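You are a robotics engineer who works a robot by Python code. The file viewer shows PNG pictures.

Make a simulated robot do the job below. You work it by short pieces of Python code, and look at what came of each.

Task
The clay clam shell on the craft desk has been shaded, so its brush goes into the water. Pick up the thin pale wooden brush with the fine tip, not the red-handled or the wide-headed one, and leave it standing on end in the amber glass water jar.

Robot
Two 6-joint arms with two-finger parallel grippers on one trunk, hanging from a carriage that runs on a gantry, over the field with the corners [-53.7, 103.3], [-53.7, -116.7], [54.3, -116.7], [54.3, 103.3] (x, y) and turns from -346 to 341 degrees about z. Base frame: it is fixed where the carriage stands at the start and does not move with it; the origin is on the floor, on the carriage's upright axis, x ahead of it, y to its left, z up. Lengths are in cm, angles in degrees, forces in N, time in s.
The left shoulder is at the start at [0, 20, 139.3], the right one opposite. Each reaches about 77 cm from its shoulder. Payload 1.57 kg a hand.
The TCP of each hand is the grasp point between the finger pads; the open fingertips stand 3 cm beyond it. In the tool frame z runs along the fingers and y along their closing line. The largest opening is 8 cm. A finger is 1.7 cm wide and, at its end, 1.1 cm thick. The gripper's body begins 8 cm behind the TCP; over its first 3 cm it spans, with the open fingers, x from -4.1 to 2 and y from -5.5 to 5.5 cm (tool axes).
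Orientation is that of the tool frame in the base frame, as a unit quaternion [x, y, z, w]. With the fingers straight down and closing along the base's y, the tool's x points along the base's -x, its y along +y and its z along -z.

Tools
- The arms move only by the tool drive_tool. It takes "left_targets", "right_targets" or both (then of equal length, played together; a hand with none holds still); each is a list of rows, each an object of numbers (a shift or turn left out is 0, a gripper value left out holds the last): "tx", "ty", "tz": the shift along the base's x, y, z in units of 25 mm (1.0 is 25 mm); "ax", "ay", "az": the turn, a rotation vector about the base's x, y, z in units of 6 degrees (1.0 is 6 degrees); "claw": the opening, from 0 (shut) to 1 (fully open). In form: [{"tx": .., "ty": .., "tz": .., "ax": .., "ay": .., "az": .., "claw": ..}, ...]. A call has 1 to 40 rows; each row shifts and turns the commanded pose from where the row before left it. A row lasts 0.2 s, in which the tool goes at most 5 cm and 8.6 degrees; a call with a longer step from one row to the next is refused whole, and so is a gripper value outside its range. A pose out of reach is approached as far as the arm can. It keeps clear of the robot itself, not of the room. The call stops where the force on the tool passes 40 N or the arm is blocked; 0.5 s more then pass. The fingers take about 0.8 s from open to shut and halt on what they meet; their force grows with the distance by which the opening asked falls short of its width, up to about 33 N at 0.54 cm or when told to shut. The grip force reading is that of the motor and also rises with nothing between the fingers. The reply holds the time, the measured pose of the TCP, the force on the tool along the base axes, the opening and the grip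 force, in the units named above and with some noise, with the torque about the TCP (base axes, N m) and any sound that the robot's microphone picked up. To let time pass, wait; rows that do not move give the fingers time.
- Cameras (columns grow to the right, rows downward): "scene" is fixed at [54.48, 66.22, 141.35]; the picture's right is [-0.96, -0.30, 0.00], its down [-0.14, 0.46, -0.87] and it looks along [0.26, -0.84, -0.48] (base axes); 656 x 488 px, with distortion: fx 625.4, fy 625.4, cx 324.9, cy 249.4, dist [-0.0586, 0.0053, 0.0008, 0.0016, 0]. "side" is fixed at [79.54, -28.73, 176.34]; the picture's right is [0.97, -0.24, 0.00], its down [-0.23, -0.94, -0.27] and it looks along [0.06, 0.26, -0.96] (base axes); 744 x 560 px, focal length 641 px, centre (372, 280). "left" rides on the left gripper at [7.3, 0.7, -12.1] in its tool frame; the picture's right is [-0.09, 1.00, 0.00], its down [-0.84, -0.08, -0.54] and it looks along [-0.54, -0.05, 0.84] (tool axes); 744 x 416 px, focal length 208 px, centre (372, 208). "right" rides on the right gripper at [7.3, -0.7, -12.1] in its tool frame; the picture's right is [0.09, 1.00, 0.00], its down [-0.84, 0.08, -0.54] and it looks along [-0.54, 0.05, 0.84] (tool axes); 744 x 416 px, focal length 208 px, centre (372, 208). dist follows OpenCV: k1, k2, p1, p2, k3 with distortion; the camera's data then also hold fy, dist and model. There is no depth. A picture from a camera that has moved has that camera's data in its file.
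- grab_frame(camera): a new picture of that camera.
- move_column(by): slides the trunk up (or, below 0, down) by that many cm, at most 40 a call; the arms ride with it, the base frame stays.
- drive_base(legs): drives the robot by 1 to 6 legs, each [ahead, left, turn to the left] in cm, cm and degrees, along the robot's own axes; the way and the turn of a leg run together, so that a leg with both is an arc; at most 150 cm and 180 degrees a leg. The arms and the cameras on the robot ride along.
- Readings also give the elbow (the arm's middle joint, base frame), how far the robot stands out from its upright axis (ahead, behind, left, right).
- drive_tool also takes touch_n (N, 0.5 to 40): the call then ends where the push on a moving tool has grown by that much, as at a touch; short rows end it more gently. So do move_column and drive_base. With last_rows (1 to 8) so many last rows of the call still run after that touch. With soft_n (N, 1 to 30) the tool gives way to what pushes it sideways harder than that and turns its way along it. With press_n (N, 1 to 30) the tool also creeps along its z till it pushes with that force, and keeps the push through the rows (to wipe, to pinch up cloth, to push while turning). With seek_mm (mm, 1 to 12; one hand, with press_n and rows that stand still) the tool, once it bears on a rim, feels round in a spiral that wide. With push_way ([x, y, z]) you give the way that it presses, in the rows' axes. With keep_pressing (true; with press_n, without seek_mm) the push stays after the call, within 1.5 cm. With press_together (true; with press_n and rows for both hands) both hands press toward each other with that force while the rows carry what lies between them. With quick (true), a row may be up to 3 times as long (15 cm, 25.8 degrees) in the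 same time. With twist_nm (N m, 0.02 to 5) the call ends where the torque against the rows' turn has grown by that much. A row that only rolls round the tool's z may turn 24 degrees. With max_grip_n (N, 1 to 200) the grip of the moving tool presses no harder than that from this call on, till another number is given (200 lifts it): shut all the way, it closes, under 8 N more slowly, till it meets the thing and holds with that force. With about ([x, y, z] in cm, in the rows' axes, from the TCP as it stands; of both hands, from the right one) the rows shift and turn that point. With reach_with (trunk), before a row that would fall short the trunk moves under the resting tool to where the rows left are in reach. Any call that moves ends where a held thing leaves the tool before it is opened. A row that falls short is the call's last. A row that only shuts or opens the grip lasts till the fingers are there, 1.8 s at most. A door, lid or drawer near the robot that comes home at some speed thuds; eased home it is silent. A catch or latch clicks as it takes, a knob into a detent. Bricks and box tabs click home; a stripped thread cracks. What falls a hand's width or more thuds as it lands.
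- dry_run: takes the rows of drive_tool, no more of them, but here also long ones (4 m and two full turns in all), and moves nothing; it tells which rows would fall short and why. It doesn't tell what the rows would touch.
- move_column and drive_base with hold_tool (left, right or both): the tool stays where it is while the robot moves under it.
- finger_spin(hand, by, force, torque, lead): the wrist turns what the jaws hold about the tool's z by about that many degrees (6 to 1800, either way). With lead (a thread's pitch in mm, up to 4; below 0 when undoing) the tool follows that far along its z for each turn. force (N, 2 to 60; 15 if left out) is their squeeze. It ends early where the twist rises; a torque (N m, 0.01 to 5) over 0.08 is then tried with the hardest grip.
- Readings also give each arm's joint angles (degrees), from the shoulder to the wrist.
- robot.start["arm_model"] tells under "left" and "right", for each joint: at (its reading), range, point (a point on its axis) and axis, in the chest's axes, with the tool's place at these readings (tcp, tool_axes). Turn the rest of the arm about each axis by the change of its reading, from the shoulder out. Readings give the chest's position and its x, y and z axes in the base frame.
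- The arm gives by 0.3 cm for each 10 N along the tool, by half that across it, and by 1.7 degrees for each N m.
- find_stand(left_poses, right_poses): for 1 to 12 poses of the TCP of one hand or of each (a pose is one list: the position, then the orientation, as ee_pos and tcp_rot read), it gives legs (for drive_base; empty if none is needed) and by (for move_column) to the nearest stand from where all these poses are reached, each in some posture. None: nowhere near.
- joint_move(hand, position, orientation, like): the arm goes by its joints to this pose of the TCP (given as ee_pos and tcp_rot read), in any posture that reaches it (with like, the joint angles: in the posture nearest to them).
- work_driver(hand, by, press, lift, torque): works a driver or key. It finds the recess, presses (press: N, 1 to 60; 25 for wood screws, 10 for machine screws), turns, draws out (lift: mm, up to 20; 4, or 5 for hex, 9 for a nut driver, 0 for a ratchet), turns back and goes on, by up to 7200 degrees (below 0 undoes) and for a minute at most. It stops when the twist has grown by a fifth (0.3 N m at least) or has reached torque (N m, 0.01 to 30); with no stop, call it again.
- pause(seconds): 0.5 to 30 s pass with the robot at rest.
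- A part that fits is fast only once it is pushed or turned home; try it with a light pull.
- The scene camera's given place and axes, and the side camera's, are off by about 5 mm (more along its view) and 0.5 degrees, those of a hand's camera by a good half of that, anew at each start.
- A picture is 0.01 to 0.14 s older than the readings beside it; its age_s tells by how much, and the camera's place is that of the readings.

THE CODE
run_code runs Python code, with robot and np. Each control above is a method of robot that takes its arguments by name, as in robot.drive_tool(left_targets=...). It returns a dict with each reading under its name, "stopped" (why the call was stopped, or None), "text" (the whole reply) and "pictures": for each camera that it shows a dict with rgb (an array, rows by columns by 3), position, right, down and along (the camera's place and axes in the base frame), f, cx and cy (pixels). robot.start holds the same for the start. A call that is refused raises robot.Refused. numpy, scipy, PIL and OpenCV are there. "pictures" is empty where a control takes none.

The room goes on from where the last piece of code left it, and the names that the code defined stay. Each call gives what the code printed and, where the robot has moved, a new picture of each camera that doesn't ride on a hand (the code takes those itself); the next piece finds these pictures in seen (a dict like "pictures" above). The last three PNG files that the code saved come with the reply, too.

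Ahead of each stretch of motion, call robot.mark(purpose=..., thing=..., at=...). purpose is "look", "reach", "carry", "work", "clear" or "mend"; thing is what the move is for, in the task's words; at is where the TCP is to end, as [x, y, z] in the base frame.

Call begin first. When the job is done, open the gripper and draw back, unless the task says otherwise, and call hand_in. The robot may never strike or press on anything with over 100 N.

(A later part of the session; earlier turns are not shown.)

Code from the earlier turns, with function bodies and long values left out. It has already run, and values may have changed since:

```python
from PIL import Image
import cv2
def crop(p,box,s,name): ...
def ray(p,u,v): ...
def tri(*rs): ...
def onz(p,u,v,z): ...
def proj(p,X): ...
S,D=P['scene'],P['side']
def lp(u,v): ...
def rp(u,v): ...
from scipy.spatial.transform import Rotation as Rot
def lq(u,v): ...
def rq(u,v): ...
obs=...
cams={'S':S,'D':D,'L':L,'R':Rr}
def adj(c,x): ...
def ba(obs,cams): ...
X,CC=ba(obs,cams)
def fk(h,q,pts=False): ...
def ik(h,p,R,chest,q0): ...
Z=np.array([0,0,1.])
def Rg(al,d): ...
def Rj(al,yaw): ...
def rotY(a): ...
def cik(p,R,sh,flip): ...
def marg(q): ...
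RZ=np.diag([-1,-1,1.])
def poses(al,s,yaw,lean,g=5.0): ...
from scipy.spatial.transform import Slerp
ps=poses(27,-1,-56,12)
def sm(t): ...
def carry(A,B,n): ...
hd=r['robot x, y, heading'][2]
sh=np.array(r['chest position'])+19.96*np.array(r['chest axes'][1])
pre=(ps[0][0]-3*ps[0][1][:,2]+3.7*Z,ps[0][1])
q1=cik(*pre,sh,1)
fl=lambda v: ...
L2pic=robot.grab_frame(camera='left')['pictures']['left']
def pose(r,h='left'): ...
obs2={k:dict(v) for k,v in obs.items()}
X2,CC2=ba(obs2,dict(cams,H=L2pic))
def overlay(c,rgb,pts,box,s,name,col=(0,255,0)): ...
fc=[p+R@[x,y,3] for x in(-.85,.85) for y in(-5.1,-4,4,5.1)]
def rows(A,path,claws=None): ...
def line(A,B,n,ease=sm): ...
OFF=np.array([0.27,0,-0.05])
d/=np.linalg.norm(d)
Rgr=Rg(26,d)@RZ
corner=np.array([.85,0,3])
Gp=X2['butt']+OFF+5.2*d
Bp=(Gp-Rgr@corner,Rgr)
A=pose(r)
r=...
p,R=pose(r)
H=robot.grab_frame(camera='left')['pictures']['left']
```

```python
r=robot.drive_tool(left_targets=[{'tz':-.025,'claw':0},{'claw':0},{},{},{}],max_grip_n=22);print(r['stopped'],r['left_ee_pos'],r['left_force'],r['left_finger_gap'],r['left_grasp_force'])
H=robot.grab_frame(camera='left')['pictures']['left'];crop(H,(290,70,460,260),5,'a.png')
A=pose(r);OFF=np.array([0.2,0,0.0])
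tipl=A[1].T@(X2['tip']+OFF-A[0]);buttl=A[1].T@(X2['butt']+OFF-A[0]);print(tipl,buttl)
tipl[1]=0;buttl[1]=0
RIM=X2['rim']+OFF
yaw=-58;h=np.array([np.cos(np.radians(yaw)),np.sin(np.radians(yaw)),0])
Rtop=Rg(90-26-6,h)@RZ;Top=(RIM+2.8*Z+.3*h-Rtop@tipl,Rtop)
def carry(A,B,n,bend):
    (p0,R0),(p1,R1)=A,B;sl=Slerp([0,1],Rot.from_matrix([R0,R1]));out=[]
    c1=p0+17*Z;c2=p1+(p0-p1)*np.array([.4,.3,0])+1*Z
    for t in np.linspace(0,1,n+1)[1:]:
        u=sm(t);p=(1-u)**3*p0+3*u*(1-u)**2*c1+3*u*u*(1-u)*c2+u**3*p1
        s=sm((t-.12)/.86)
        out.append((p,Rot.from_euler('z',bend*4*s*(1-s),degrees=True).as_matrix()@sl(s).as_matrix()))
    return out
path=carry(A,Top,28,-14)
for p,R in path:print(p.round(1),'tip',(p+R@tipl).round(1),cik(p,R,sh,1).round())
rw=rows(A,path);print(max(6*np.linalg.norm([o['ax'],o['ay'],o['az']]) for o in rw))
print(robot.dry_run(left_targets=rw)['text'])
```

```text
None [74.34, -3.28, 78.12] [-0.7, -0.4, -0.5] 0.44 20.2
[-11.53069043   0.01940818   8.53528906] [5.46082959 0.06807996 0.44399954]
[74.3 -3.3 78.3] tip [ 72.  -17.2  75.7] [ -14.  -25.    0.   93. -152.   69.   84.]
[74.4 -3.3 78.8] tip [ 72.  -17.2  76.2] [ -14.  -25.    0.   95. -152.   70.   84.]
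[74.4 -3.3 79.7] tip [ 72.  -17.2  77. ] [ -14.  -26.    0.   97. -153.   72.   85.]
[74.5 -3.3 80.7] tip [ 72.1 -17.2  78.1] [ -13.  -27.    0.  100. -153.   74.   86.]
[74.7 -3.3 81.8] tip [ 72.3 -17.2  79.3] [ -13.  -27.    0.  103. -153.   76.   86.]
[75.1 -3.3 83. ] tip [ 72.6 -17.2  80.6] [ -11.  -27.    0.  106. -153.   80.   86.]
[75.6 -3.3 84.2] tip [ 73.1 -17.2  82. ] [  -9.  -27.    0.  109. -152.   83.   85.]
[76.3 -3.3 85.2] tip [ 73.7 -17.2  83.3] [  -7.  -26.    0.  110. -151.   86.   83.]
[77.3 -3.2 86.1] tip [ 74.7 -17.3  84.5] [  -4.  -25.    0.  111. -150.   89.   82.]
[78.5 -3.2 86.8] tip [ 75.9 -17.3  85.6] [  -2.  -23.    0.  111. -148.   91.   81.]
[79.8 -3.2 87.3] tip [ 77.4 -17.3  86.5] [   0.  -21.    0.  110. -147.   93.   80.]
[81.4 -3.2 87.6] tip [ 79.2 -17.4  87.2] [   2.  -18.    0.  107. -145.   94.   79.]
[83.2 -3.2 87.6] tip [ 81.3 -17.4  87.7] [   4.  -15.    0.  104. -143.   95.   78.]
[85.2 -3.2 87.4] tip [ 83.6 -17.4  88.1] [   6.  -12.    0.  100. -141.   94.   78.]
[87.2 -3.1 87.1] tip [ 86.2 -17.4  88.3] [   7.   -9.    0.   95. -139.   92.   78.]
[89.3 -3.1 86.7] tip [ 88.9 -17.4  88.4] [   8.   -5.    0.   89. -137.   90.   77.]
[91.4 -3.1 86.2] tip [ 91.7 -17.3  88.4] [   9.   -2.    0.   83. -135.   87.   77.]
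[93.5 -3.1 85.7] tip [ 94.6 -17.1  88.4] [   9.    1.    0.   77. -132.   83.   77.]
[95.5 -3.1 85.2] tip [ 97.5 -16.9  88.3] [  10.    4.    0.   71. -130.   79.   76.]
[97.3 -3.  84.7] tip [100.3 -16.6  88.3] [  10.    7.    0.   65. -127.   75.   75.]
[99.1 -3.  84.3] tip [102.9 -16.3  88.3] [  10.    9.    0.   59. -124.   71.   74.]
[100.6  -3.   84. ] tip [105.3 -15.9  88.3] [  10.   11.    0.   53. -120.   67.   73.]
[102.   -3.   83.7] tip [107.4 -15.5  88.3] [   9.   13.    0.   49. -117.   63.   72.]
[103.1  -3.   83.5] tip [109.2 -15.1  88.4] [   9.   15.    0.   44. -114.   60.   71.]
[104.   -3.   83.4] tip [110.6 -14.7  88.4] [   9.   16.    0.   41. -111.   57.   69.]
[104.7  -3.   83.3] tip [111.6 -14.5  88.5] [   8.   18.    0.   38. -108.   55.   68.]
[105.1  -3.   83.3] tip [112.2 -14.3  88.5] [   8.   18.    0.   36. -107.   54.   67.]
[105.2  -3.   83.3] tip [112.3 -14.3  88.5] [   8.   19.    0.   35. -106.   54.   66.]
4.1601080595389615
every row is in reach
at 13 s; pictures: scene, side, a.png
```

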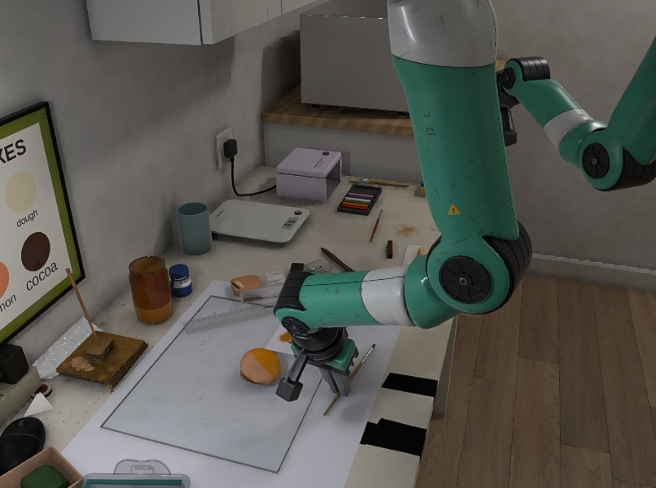

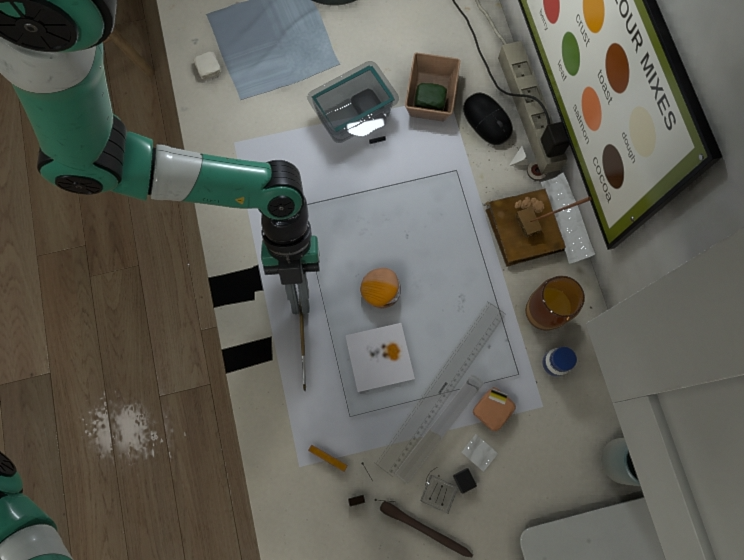

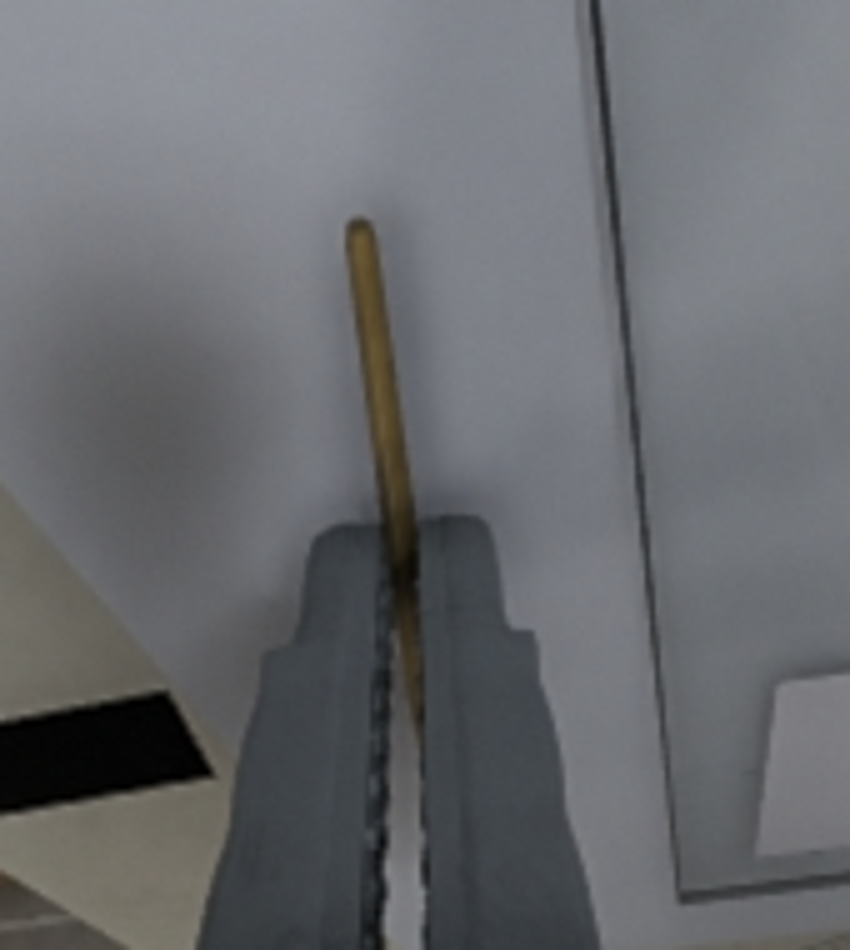

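```python
Rtop=Rg(90-26-6,h);Top=(RIM+2.8*Z+.2*h-Rtop@tipl,Rtop)
path=carry(A,Top,30,-14)
for p,R in path:print(p.round(1),'tip',(p+R@tipl).round(1),'cam',(p+R@[7.3,.7,-12.1]).round(),cik(p,R,sh,1).round())
rw=rows(A,path);print(max(6*np.linalg.norm([o['ax'],o['ay'],o['az']]) for o in rw))
Rbot=Rg(90-26-12,h);Bot=(np.r_[RIM[:2],75.5]+.4*h-Rbot@tipl,Rbot)
print(Bot[0],cik(*Bot,sh,1).round(),'low corner',Bot[0]+Rbot@[-.85,0,3],'body',[(Bot[0]+Rbot@[-4.1,y,-11]).round(1) for y in(-5.5,5.5)])
print(robot.dry_run(left_targets=rows(A,path+line(Top,Bot,8)))['text'])
```

```text
[74.3 -3.3 78.3] tip [ 72.  -17.2  75.6] cam [77.  8. 86.] [ -14.  -25.    0.   93. -152.   69.   84.]
[74.4 -3.3 78.8] tip [ 72.  -17.2  76.1] cam [77.  8. 86.] [ -14.  -25.    0.   94. -152.   70.   84.]
[74.4 -3.3 79.5] tip [ 72.  -17.2  76.9] cam [77.  8. 87.] [ -14.  -26.    0.   97. -153.   71.   85.]
[74.5 -3.3 80.5] tip [ 72.1 -17.2  77.9] cam [77.  8. 88.] [ -14.  -26.    0.  100. -153.   73.   86.]
[74.7 -3.4 81.8] tip [ 72.  -17.2  79. ] cam [78.  8. 90.] [ -14.  -27.    0.  104. -154.   76.   87.]
[75.  -3.5 83.2] tip [ 71.8 -17.2  80.3] cam [78.  8. 91.] [ -16.  -28.    0.  108. -155.   78.   86.]
[75.5 -3.6 84.7] tip [ 71.6 -17.1  81.6] cam [79.  7. 93.] [ -17.  -28.    0.  112. -156.   81.   85.]
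[76.2 -3.9 86.3] tip [ 71.4 -16.9  82.8] cam [80.  7. 95.] [ -19.  -28.    0.  116. -157.   83.   83.]
[77.2 -4.1 88. ] tip [ 71.3 -16.7  84.1] cam [82.  6. 97.] [ -20.  -27.    0.  120. -158.   86.   80.]
[78.3 -4.5 89.6] tip [ 71.5 -16.3  85.2] cam [83.  5. 99.] [ -21.  -26.    0.  123. -159.   89.   75.]
[79.7 -4.9 91.3] tip [ 72.  -15.9  86.2] cam [ 85.   4. 101.] [ -22.  -24.    0.  126. -160.   91.   70.]
[81.4 -5.4 92.9] tip [ 72.8 -15.4  87.1] cam [ 87.   3. 103.] [ -22.  -22.    0.  129. -161.   93.   63.]
[83.2 -5.9 94.5] tip [ 74.1 -14.8  87.8] cam [ 88.   2. 105.] [ -21.  -19.    0.  130. -161.   95.   56.]
[85.2 -6.5 95.9] tip [ 75.8 -14.3  88.3] cam [ 90.   1. 107.] [ -21.  -17.    0.  131. -160.   96.   47.]
[87.4 -7.1 97.2] tip [ 78.  -13.8  88.7] cam [ 92.  -1. 109.] [ -19.  -14.    0.  131. -159.   96.   39.]
[89.7 -7.8 98.4] tip [ 80.5 -13.5  89. ] cam [ 94.  -2. 110.] [ -18.  -10.    0.  130. -158.   95.   30.]
[92.  -8.4 99.5] tip [ 83.3 -13.2  89.1] cam [ 96.  -3. 112.] [ -17.   -7.    0.  128. -156.   94.   21.]
[ 94.4  -9.1 100.3] tip [ 86.4 -13.   89.1] cam [ 97.  -4. 113.] [ -15.   -4.    0.  125. -154.   92.   13.]
[ 96.8  -9.7 101.1] tip [ 89.6 -13.   89.1] cam [ 99.  -4. 114.] [ -14.   -1.    0.  122. -152.   90.    4.]
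[ 99.1 -10.3 101.7] tip [ 92.8 -13.   89. ] cam [100.  -5. 115.] [ -13.    2.    0.  118. -149.   87.   -4.]
[101.2 -10.9 102.1] tip [ 96.1 -13.2  89. ] cam [102.  -6. 115.] [ -12.    5.    0.  114. -147.   84.  -12.]
[103.3 -11.4 102.5] tip [ 99.1 -13.3  88.9] cam [103.  -6. 116.] [ -11.    7.    0.  109. -145.   81.  -19.]
[105.1 -11.8 102.7] tip [102.  -13.5  88.8] cam [104.  -7. 116.] [ -11.   10.    0.  105. -143.   78.  -26.]
[106.8 -12.2 102.8] tip [104.6 -13.7  88.7] cam [105.  -7. 116.] [ -10.   12.    0.  101. -141.   75.  -33.]
[108.2 -12.5 102.9] tip [106.9 -13.8  88.7] cam [106.  -7. 116.] [ -10.   14.    0.   97. -140.   72.  -39.]
[109.4 -12.8 102.9] tip [108.9 -14.   88.6] cam [106.  -8. 116.] [ -10.   16.    0.   93. -138.   70.  -44.]
[110.4 -13.  102.9] tip [110.4 -14.1  88.6] cam [107.  -8. 116.] [ -10.   17.    0.   90. -137.   68.  -48.]
[111.1 -13.1 102.9] tip [111.5 -14.1  88.6] cam [107.  -8. 116.] [ -10.   18.    0.   88. -137.   67.  -50.]
[111.5 -13.2 102.8] tip [112.1 -14.2  88.5] cam [108.  -8. 115.] [ -10.   19.    0.   87. -136.   66.  -52.]
[111.7 -13.3 102.8] tip [112.3 -14.2  88.5] cam [108.  -8. 115.] [ -10.   19.    0.   86. -136.   66.  -52.]
9.006865992618579
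[112.55790367 -14.70520016  89.84115671] [ -13.   29.    0.   42. -126.   44.  -77.] low corner [113.53333666 -16.26621926  87.32436315] body [array([111.3,  -2.3,  93.4]), array([102. ,  -8.1,  93.4])]
every row is in reach
at 13 s; pictures: scene, side
```

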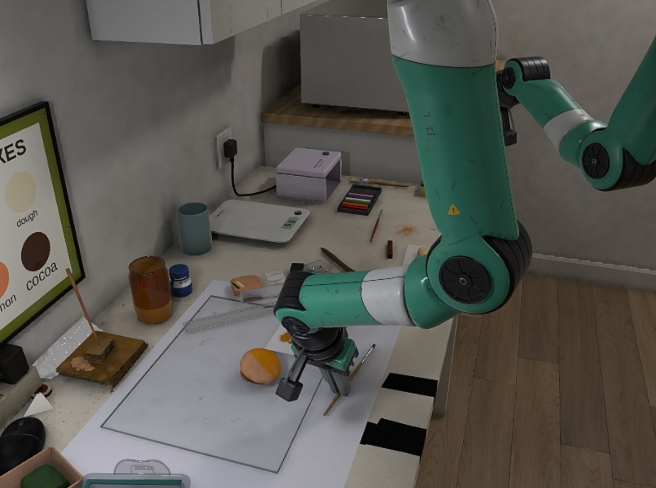

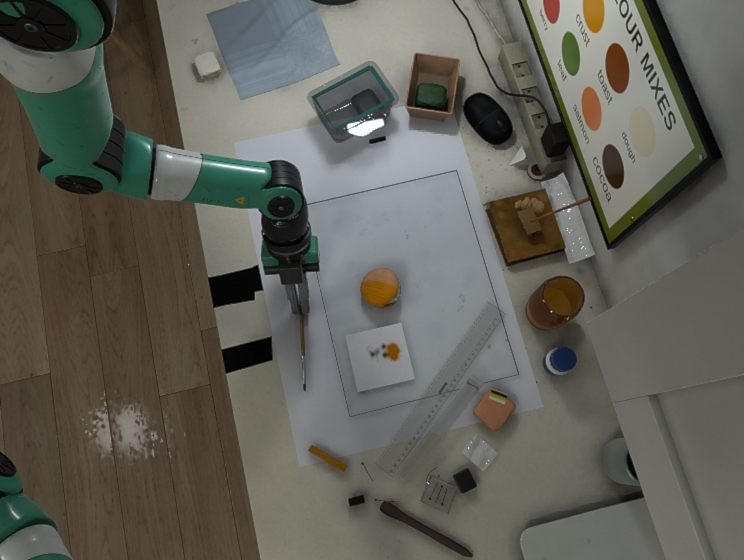

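```python
path=carry(A,Top,33,-18);rw=rows(A,path)
print(max(6*np.linalg.norm([o['ax'],o['ay'],o['az']]) for o in rw),min(marg(cik(p,R,sh,1)) for p,R in path))
robot.mark(purpose='carry',thing='thin pale wooden brush into the amber glass water jar',at=fl(Bot[0]))
r=robot.drive_tool(left_targets=rw);print(r['text'])
p,R=pose(r)
H=robot.grab_frame(camera='left')['pictures']['left']
pts=[p+R@tipl,p+R@buttl,RIM]
overlay(H,H['rgb'],pts,(270,70,480,260),5,'a.png')
S3=robot.grab_frame(camera='scene')['pictures']['scene'];D3=robot.grab_frame(camera='side')['pictures']['side']
overlay(CC2['S'],S3['rgb'],np.array(pts)-OFF,(60,110,240,340),4,'b.png')
overlay(CC2['D'],D3['rgb'],np.array(pts)-OFF,(500,240,650,380),6,'c.png')
```

```text
8.380519892716157 4.173406611855057
time_s: 20.2
left_ee_pos: [111.65, -13.17, 103.0]
left_tcp_rot: [0.765, -0.424, 0.424, 0.235]
left_force: [0.1, -0.8, -0.2]
left_moment: [0.01, 0.01, -0.02]
left_finger_gap: 0.44
left_grasp_force: 20.4
left_joint angles: [43.1, 19.2, 0.0, 86.5, -136.3, 66.6, -51.7]
left_elbow: [78.52, 6.64, 111.88]
right_ee_pos: [65.33, -56.43, 104.05]
right_tcp_rot: [0.389, 0.787, -0.212, 0.43]
right_force: [-0.3, -0.2, 0.0]
right_moment: [0.02, -0.05, -0.01]
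right_finger_gap: 7.97
right_grasp_force: 0.0
right_joint angles: [0.0, 12.8, 0.0, 99.3, 0.0, -54.9, 0.0]
right_elbow: [39.61, -23.11, 110.61]
left joints allow a turn about the tool's z of: [120.0, -220.0]
trunk travel left (down, up): [-55.3, 8.3]
robot x, y, heading: [49.72, -3.09, -52.6]
stands out: [54.9, 9.4, 50.1, 26.3]
chest position: [49.6, -3.18, 139.32]
chest axes: [[0.6076, -0.7942, 0.0], [0.7942, 0.6076, 0.0], [0.0, 0.0, 1.0]]
at 20 s; pictures: scene, side, a.png, b.png, c.png
```

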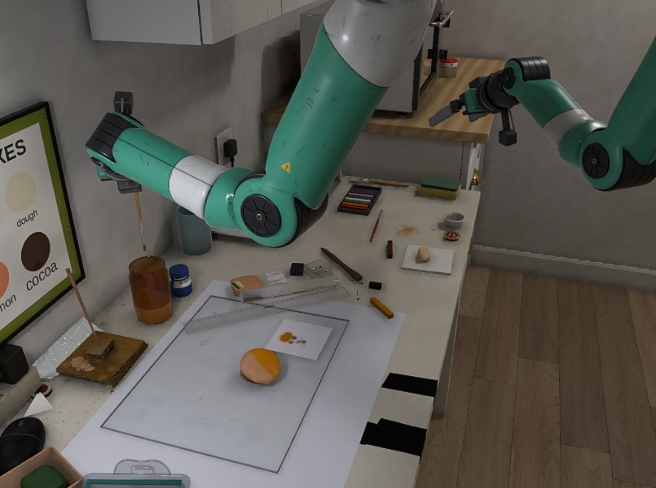

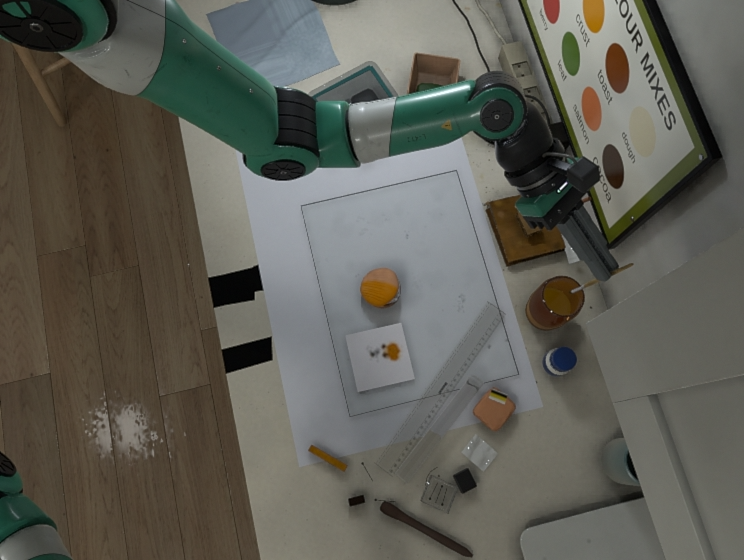

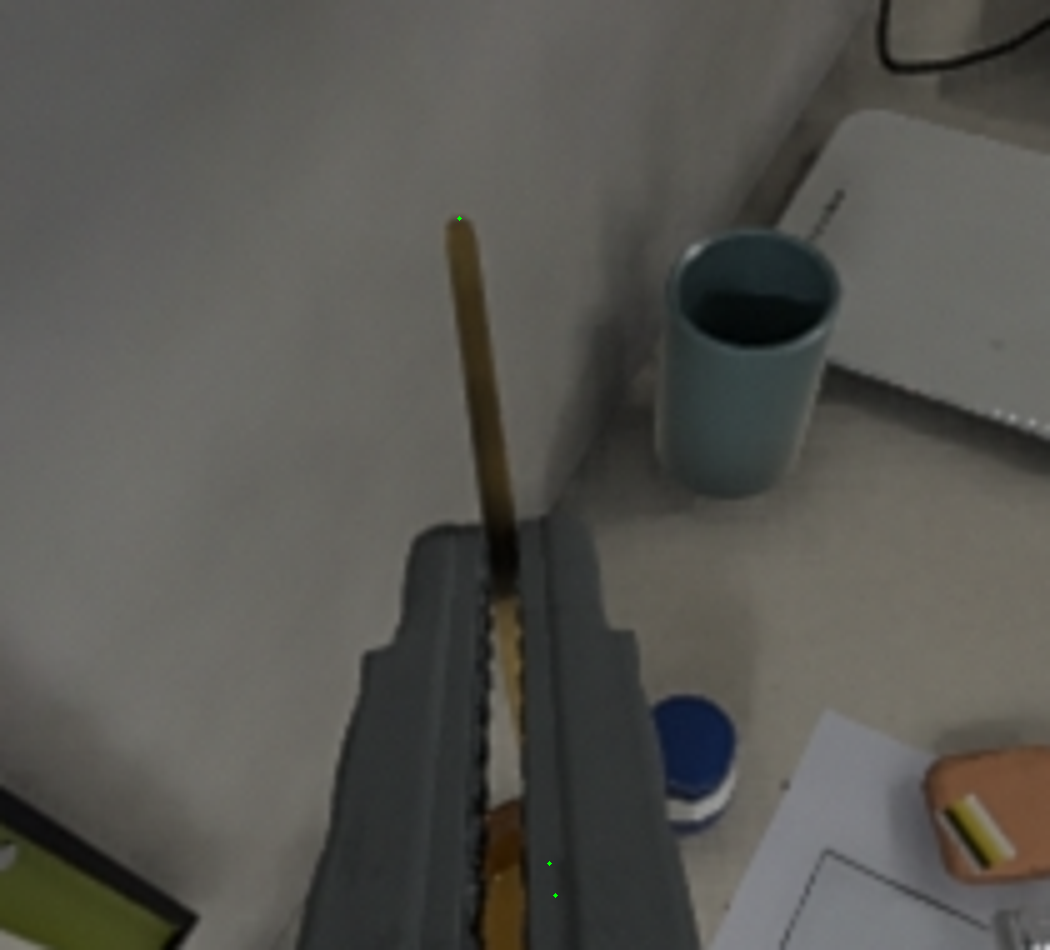

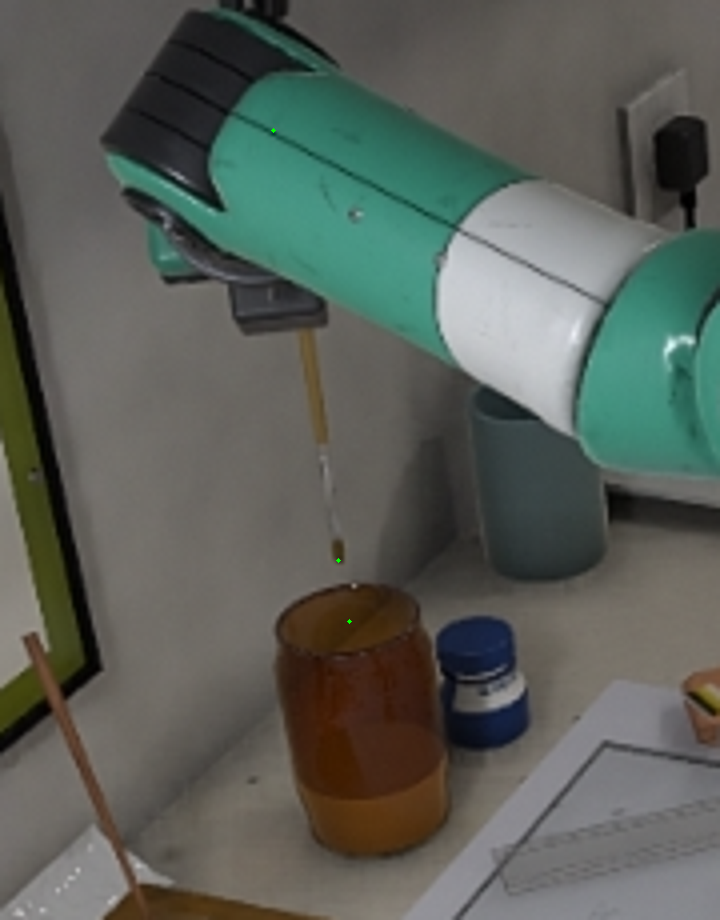

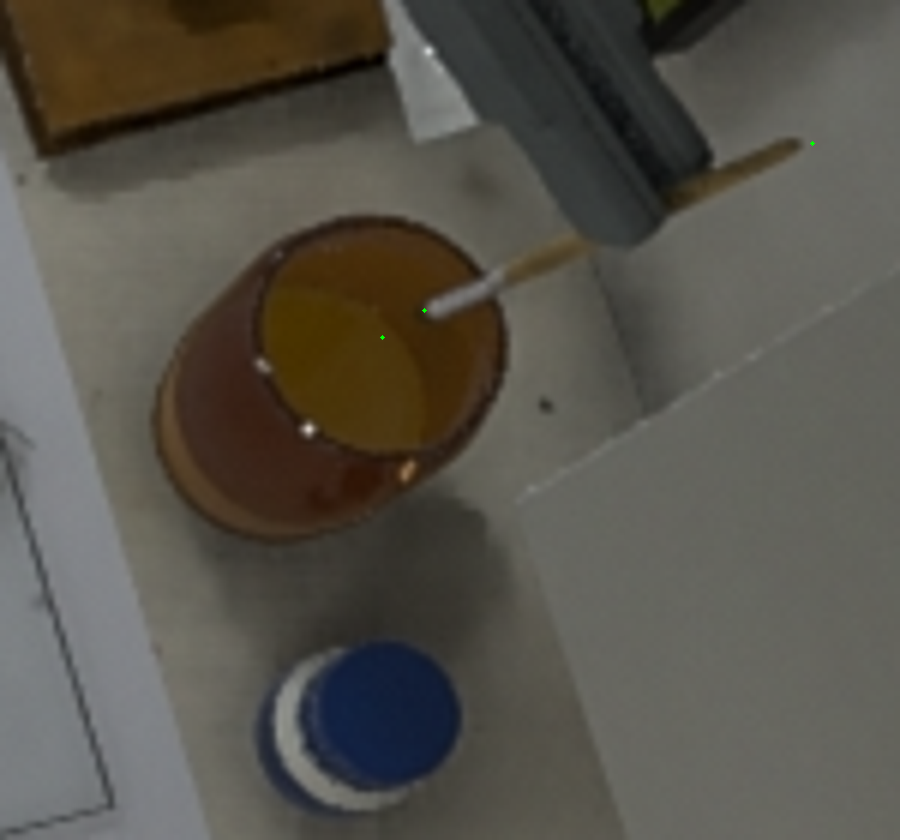

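```python
A=pose(r)
Rbot=Rg(90-26-13,h);Bot=(np.r_[RIM[:2],76.4]+.3*h-Rbot@tipl,Rbot)
robot.mark(purpose='carry',thing='thin pale wooden brush into the amber glass water jar',at=fl(Bot[0]-1*Z))
r=robot.drive_tool(left_targets=rows(A,line(A,Bot,12)));p,R=pose(r);print(r['stopped'],r['left_force'],r['left_finger_gap'],p+R@tipl)
if not r['stopped'] and abs(r['left_force'][2])<2.5:
    dz=(p+R@tipl)[2]-75.35
    r=robot.drive_tool(left_targets=[{'tz':float(-dz/2.5/8)}]*8,touch_n=1.5);p,R=pose(r);print(r['text'],p+R@tipl)
H=robot.grab_frame(camera='left')['pictures']['left']
pts=[p+R@tipl,p+R@buttl,RIM]
overlay(H,H['rgb'],pts,(270,70,480,260),5,'a.png')
S3=robot.grab_frame(camera='scene')['pictures']['scene'];D3=robot.grab_frame(camera='side')['pictures']['side']
overlay(CC2['S'],S3['rgb'],np.array(pts)-OFF,(50,170,220,340),5,'b.png')
overlay(CC2['D'],D3['rgb'],np.array(pts)-OFF,(480,180,630,350),6,'c.png')
```

```text
None [0.1, 1.3, -0.1] 0.44 [112.30027423 -14.16209697  76.39225362]
time_s: 24.9
left_ee_pos: [112.68, -14.91, 90.08]
left_tcp_rot: [0.792, -0.436, 0.376, 0.205]
left_force: [-0.8, 0.0, 1.0]
left_moment: [0.03, 0.02, 0.03]
left_finger_gap: 0.44
left_grasp_force: 19.9
left_joint angles: [38.9, 28.7, 0.0, 44.4, -129.6, 44.1, -72.4]
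left_elbow: [82.51, 4.94, 114.05]
right_ee_pos: [65.33, -56.43, 104.04]
right_tcp_rot: [0.389, 0.787, -0.212, 0.43]
right_force: [0.2, 0.2, 0.1]
right_moment: [0.0, 0.0, 0.0]
right_finger_gap: 7.97
right_grasp_force: 0.0
right_joint angles: [0.0, 12.8, 0.0, 99.4, 0.0, -54.9, 0.0]
right_elbow: [39.61, -23.11, 110.61]
left joints allow a turn about the tool's z of: [100.0, -240.0]
trunk travel left (down, up): [-55.3, 8.3]
robot x, y, heading: [49.72, -3.09, -52.6]
stands out: [54.9, 9.4, 49.5, 26.3]
chest position: [49.59, -3.17, 139.32]
chest axes: [[0.6076, -0.7942, -0.0001], [0.7942, 0.6076, 0.0], [0.0, -0.0001, 1.0]]
stopped in row 7 (left hand): the force on the tool changed by as much as was asked; the commanded pose now lies on the row's line, as far along as the tool got [112.34270676 -14.29472927  75.75115998]
at 25 s; pictures: scene, side, a.png, b.png, c.png
```

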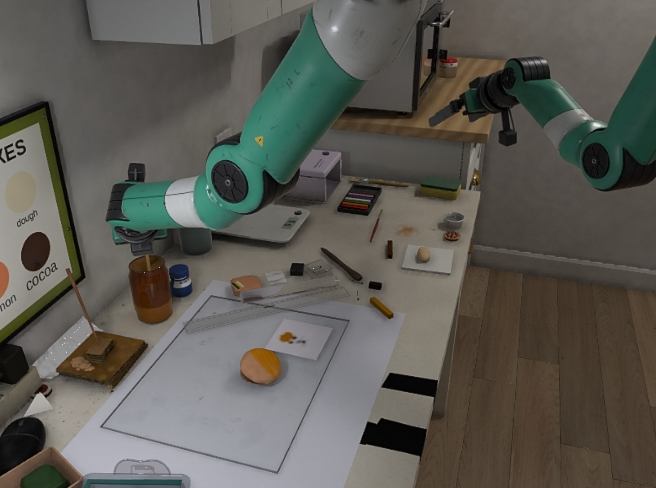

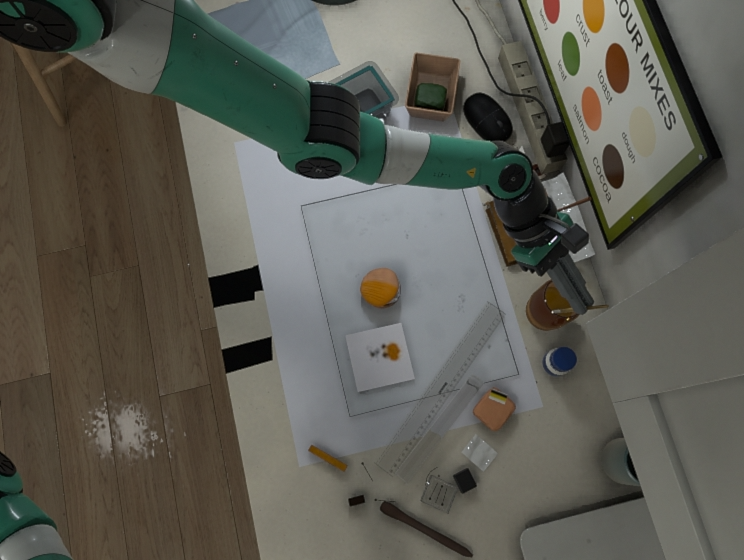

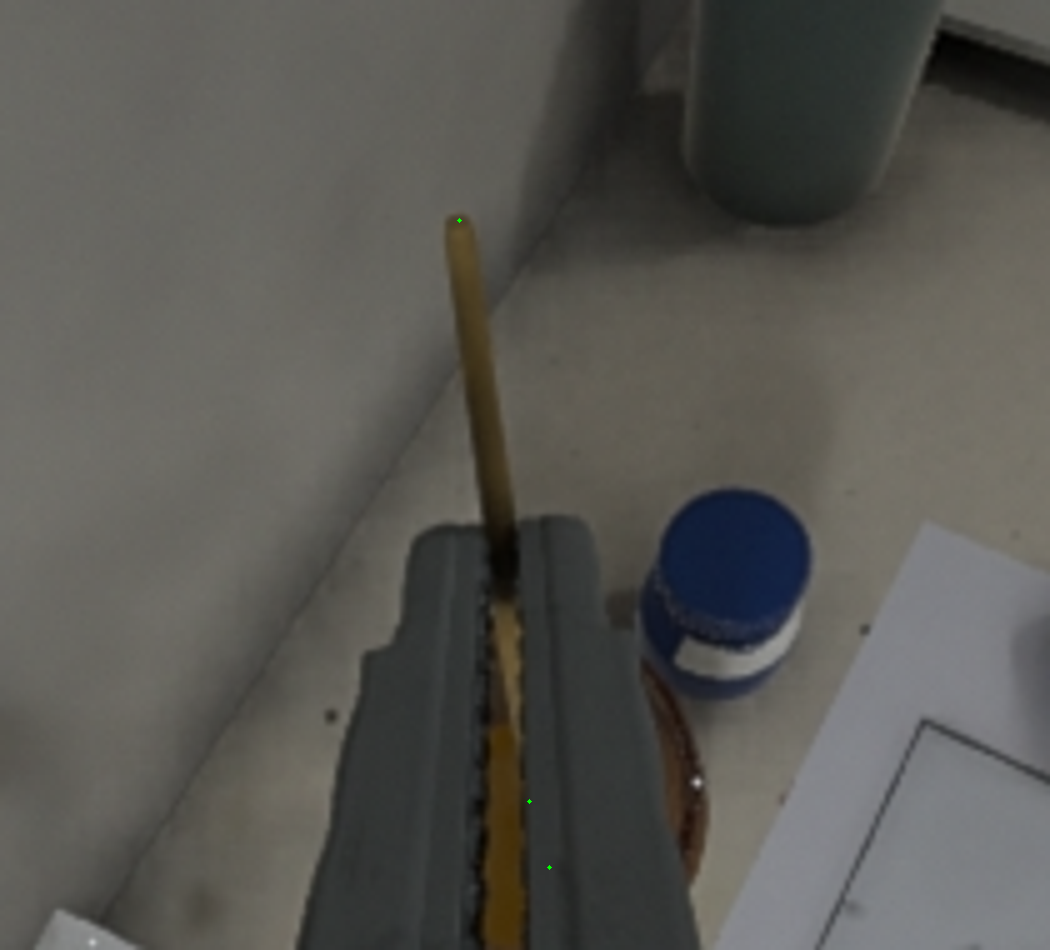

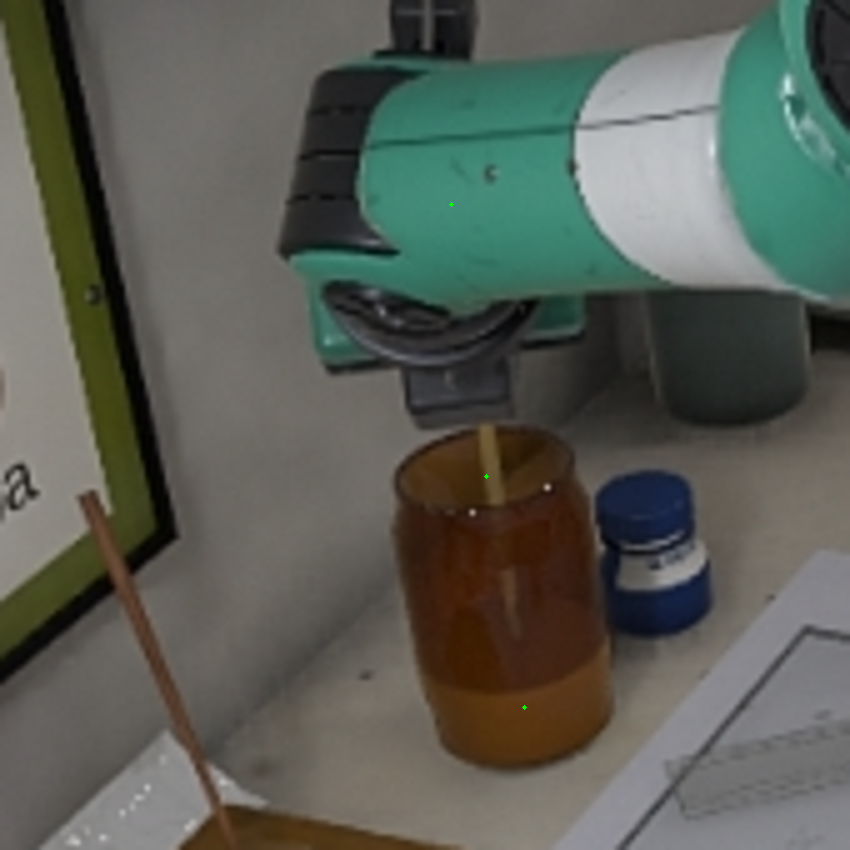

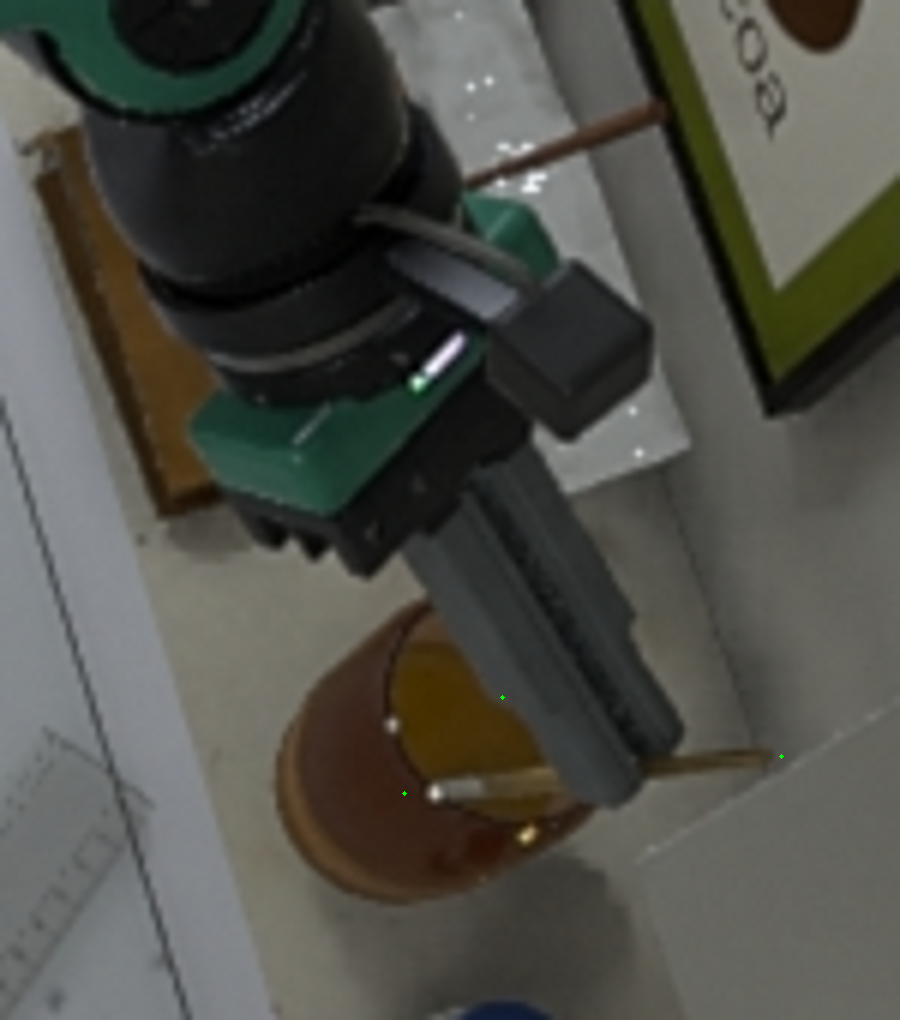

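```python
def pair(a,b,box,s,name):
    im=np.hstack([np.array(Image.fromarray(x['rgb']).crop(box).resize(((box[2]-box[0])*s,(box[3]-box[1])*s),Image.BICUBIC)) for x in(a,b)])
    Image.fromarray(np.clip(im*1.6,0,255).astype(np.uint8)).save(name)
pair(S,S3,(120,245,190,335),8,'a.png');pair(D,D3,(520,270,600,340),8,'b.png')
t_,b_=p+R@tipl,p+R@buttl;x=t_+(b_-t_)*(RIM[2]-t_[2])/(b_[2]-t_[2]);print(x-RIM,b_)
```

```text
[ 1.48651142 -2.3381698   0.        ] [114.70828721 -18.12684102  94.02408168]
at 25 s; pictures: a.png, b.png
```

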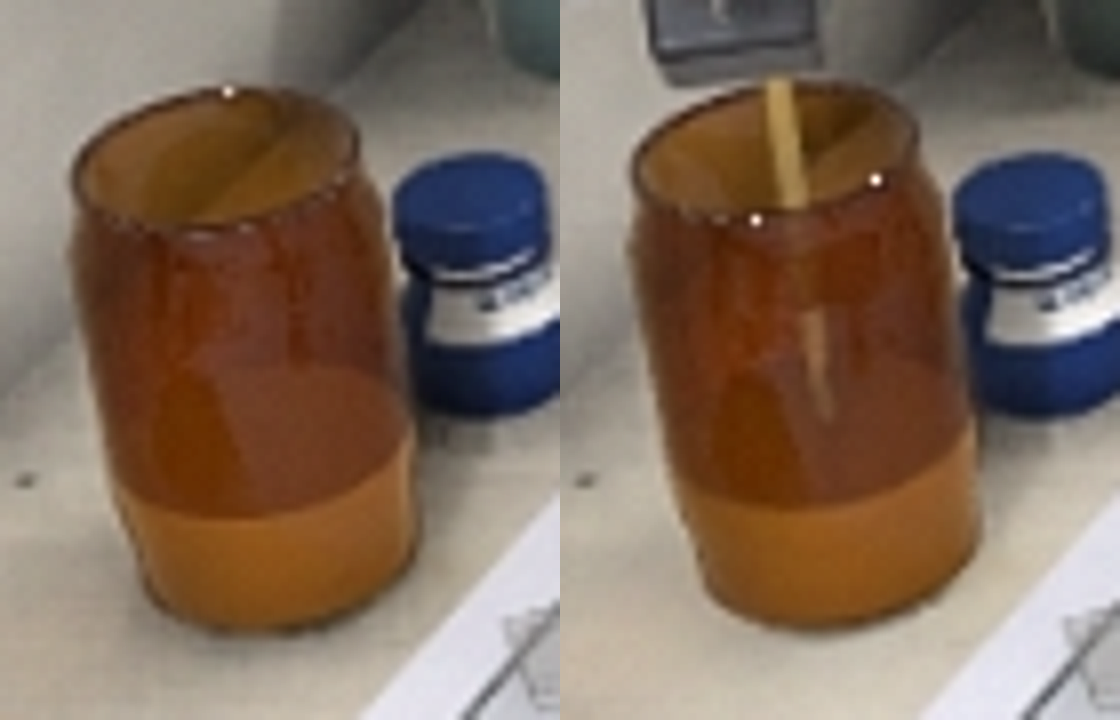

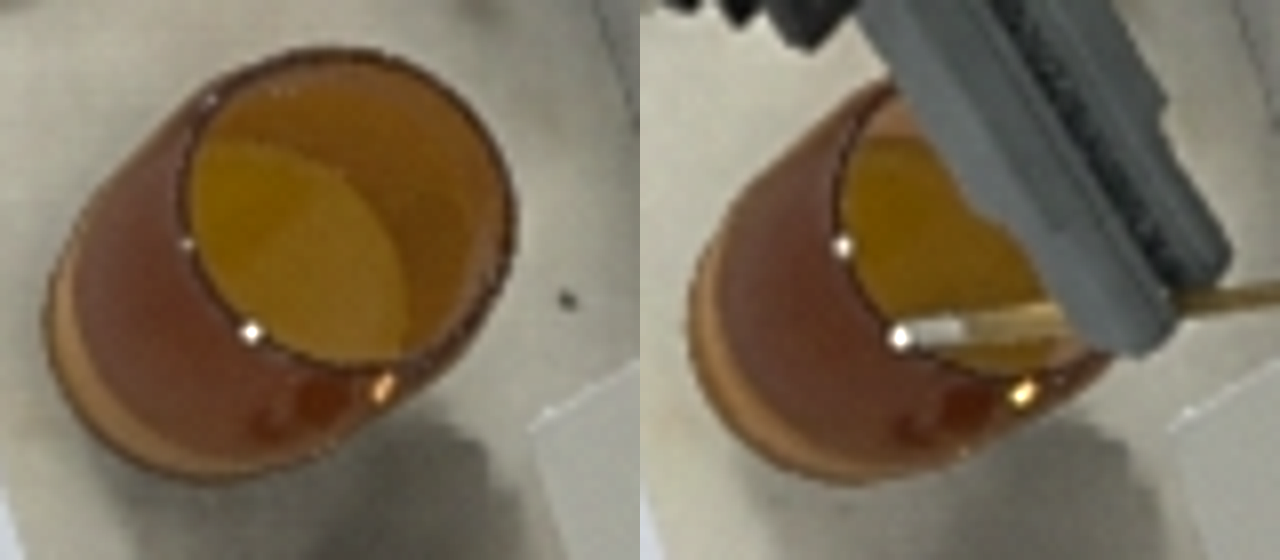

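```python
A=pose(r);t_=A[0]+A[1]@tipl
Re=Rot.from_rotvec(np.cross(h,Z)*np.radians(1.6)).as_matrix()@A[1]
E=(t_-.05*h-.08*Z-Re@tipl,Re);print(E[0]-A[0])
assert (E[0]-A[0])@h<0
robot.mark(purpose='carry',thing='thin pale wooden brush into the amber glass water jar',at=fl(E[0]))
r=robot.drive_tool(left_targets=rows(A,line(A,E,3)));print(r['stopped'],r['left_force'])
A=pose(r);Out=(A[0]-10*h+8*Z-np.array([2,0,0]),A[1]);print(cik(*Out,sh,1))
robot.mark(purpose='clear',thing='thin pale wooden brush',at=fl(Out[0]))
rw=[{'claw':.16},{'claw':.45}]+rows(A,line(A,Out,10),[.6,.7,.8,.9]+[1]*6)
r=robot.drive_tool(left_targets=rw);print(r['text'])
H=robot.grab_frame(camera='left')['pictures']['left'];crop(H,(222,30,522,270),4,'c.png')
S4=robot.grab_frame(camera='scene')['pictures']['scene'];D4=robot.grab_frame(camera='side')['pictures']['side']
pair(S,S4,(110,195,200,335),6,'a.png');pair(D,D4,(515,260,635,350),6,'b.png')
```

```text
[-0.23865328  0.38192509 -0.06602701]
None [0.6, 0.1, -0.7]
[   0.24602811    6.3533047     0.           96.89573134 -135.81847738
   74.39107673  -59.22012856]
time_s: 29.6
left_ee_pos: [105.04, -6.02, 97.88]
left_tcp_rot: [0.785, -0.435, 0.387, 0.211]
left_force: [-0.3, -0.3, 0.0]
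left_moment: [0.0, -0.01, -0.01]
left_finger_gap: 8.0
left_grasp_force: 0.1
left_joint angles: [52.7, 6.0, 0.0, 97.4, -136.0, 74.4, -59.1]
left_elbow: [71.83, 9.11, 109.4]
right_ee_pos: [65.33, -56.43, 104.05]
right_tcp_rot: [0.389, 0.787, -0.212, 0.43]
right_force: [0.8, -0.9, 0.1]
right_moment: [-0.03, -0.02, -0.01]
right_finger_gap: 7.97
right_grasp_force: 0.1
right_joint angles: [0.0, 12.8, 0.0, 99.3, 0.0, -54.9, 0.0]
right_elbow: [39.61, -23.11, 110.61]
left joints allow a turn about the tool's z of: [110.0, -230.0]
trunk travel left (down, up): [-55.3, 8.3]
robot x, y, heading: [49.72, -3.09, -52.6]
stands out: [54.9, 9.4, 48.9, 26.3]
chest position: [49.59, -3.18, 139.32]
chest axes: [[0.6076, -0.7942, 0.0], [0.7942, 0.6076, 0.0], [0.0, 0.0, 1.0]]
at 30 s; pictures: scene, side, c.png, a.png, b.png
```

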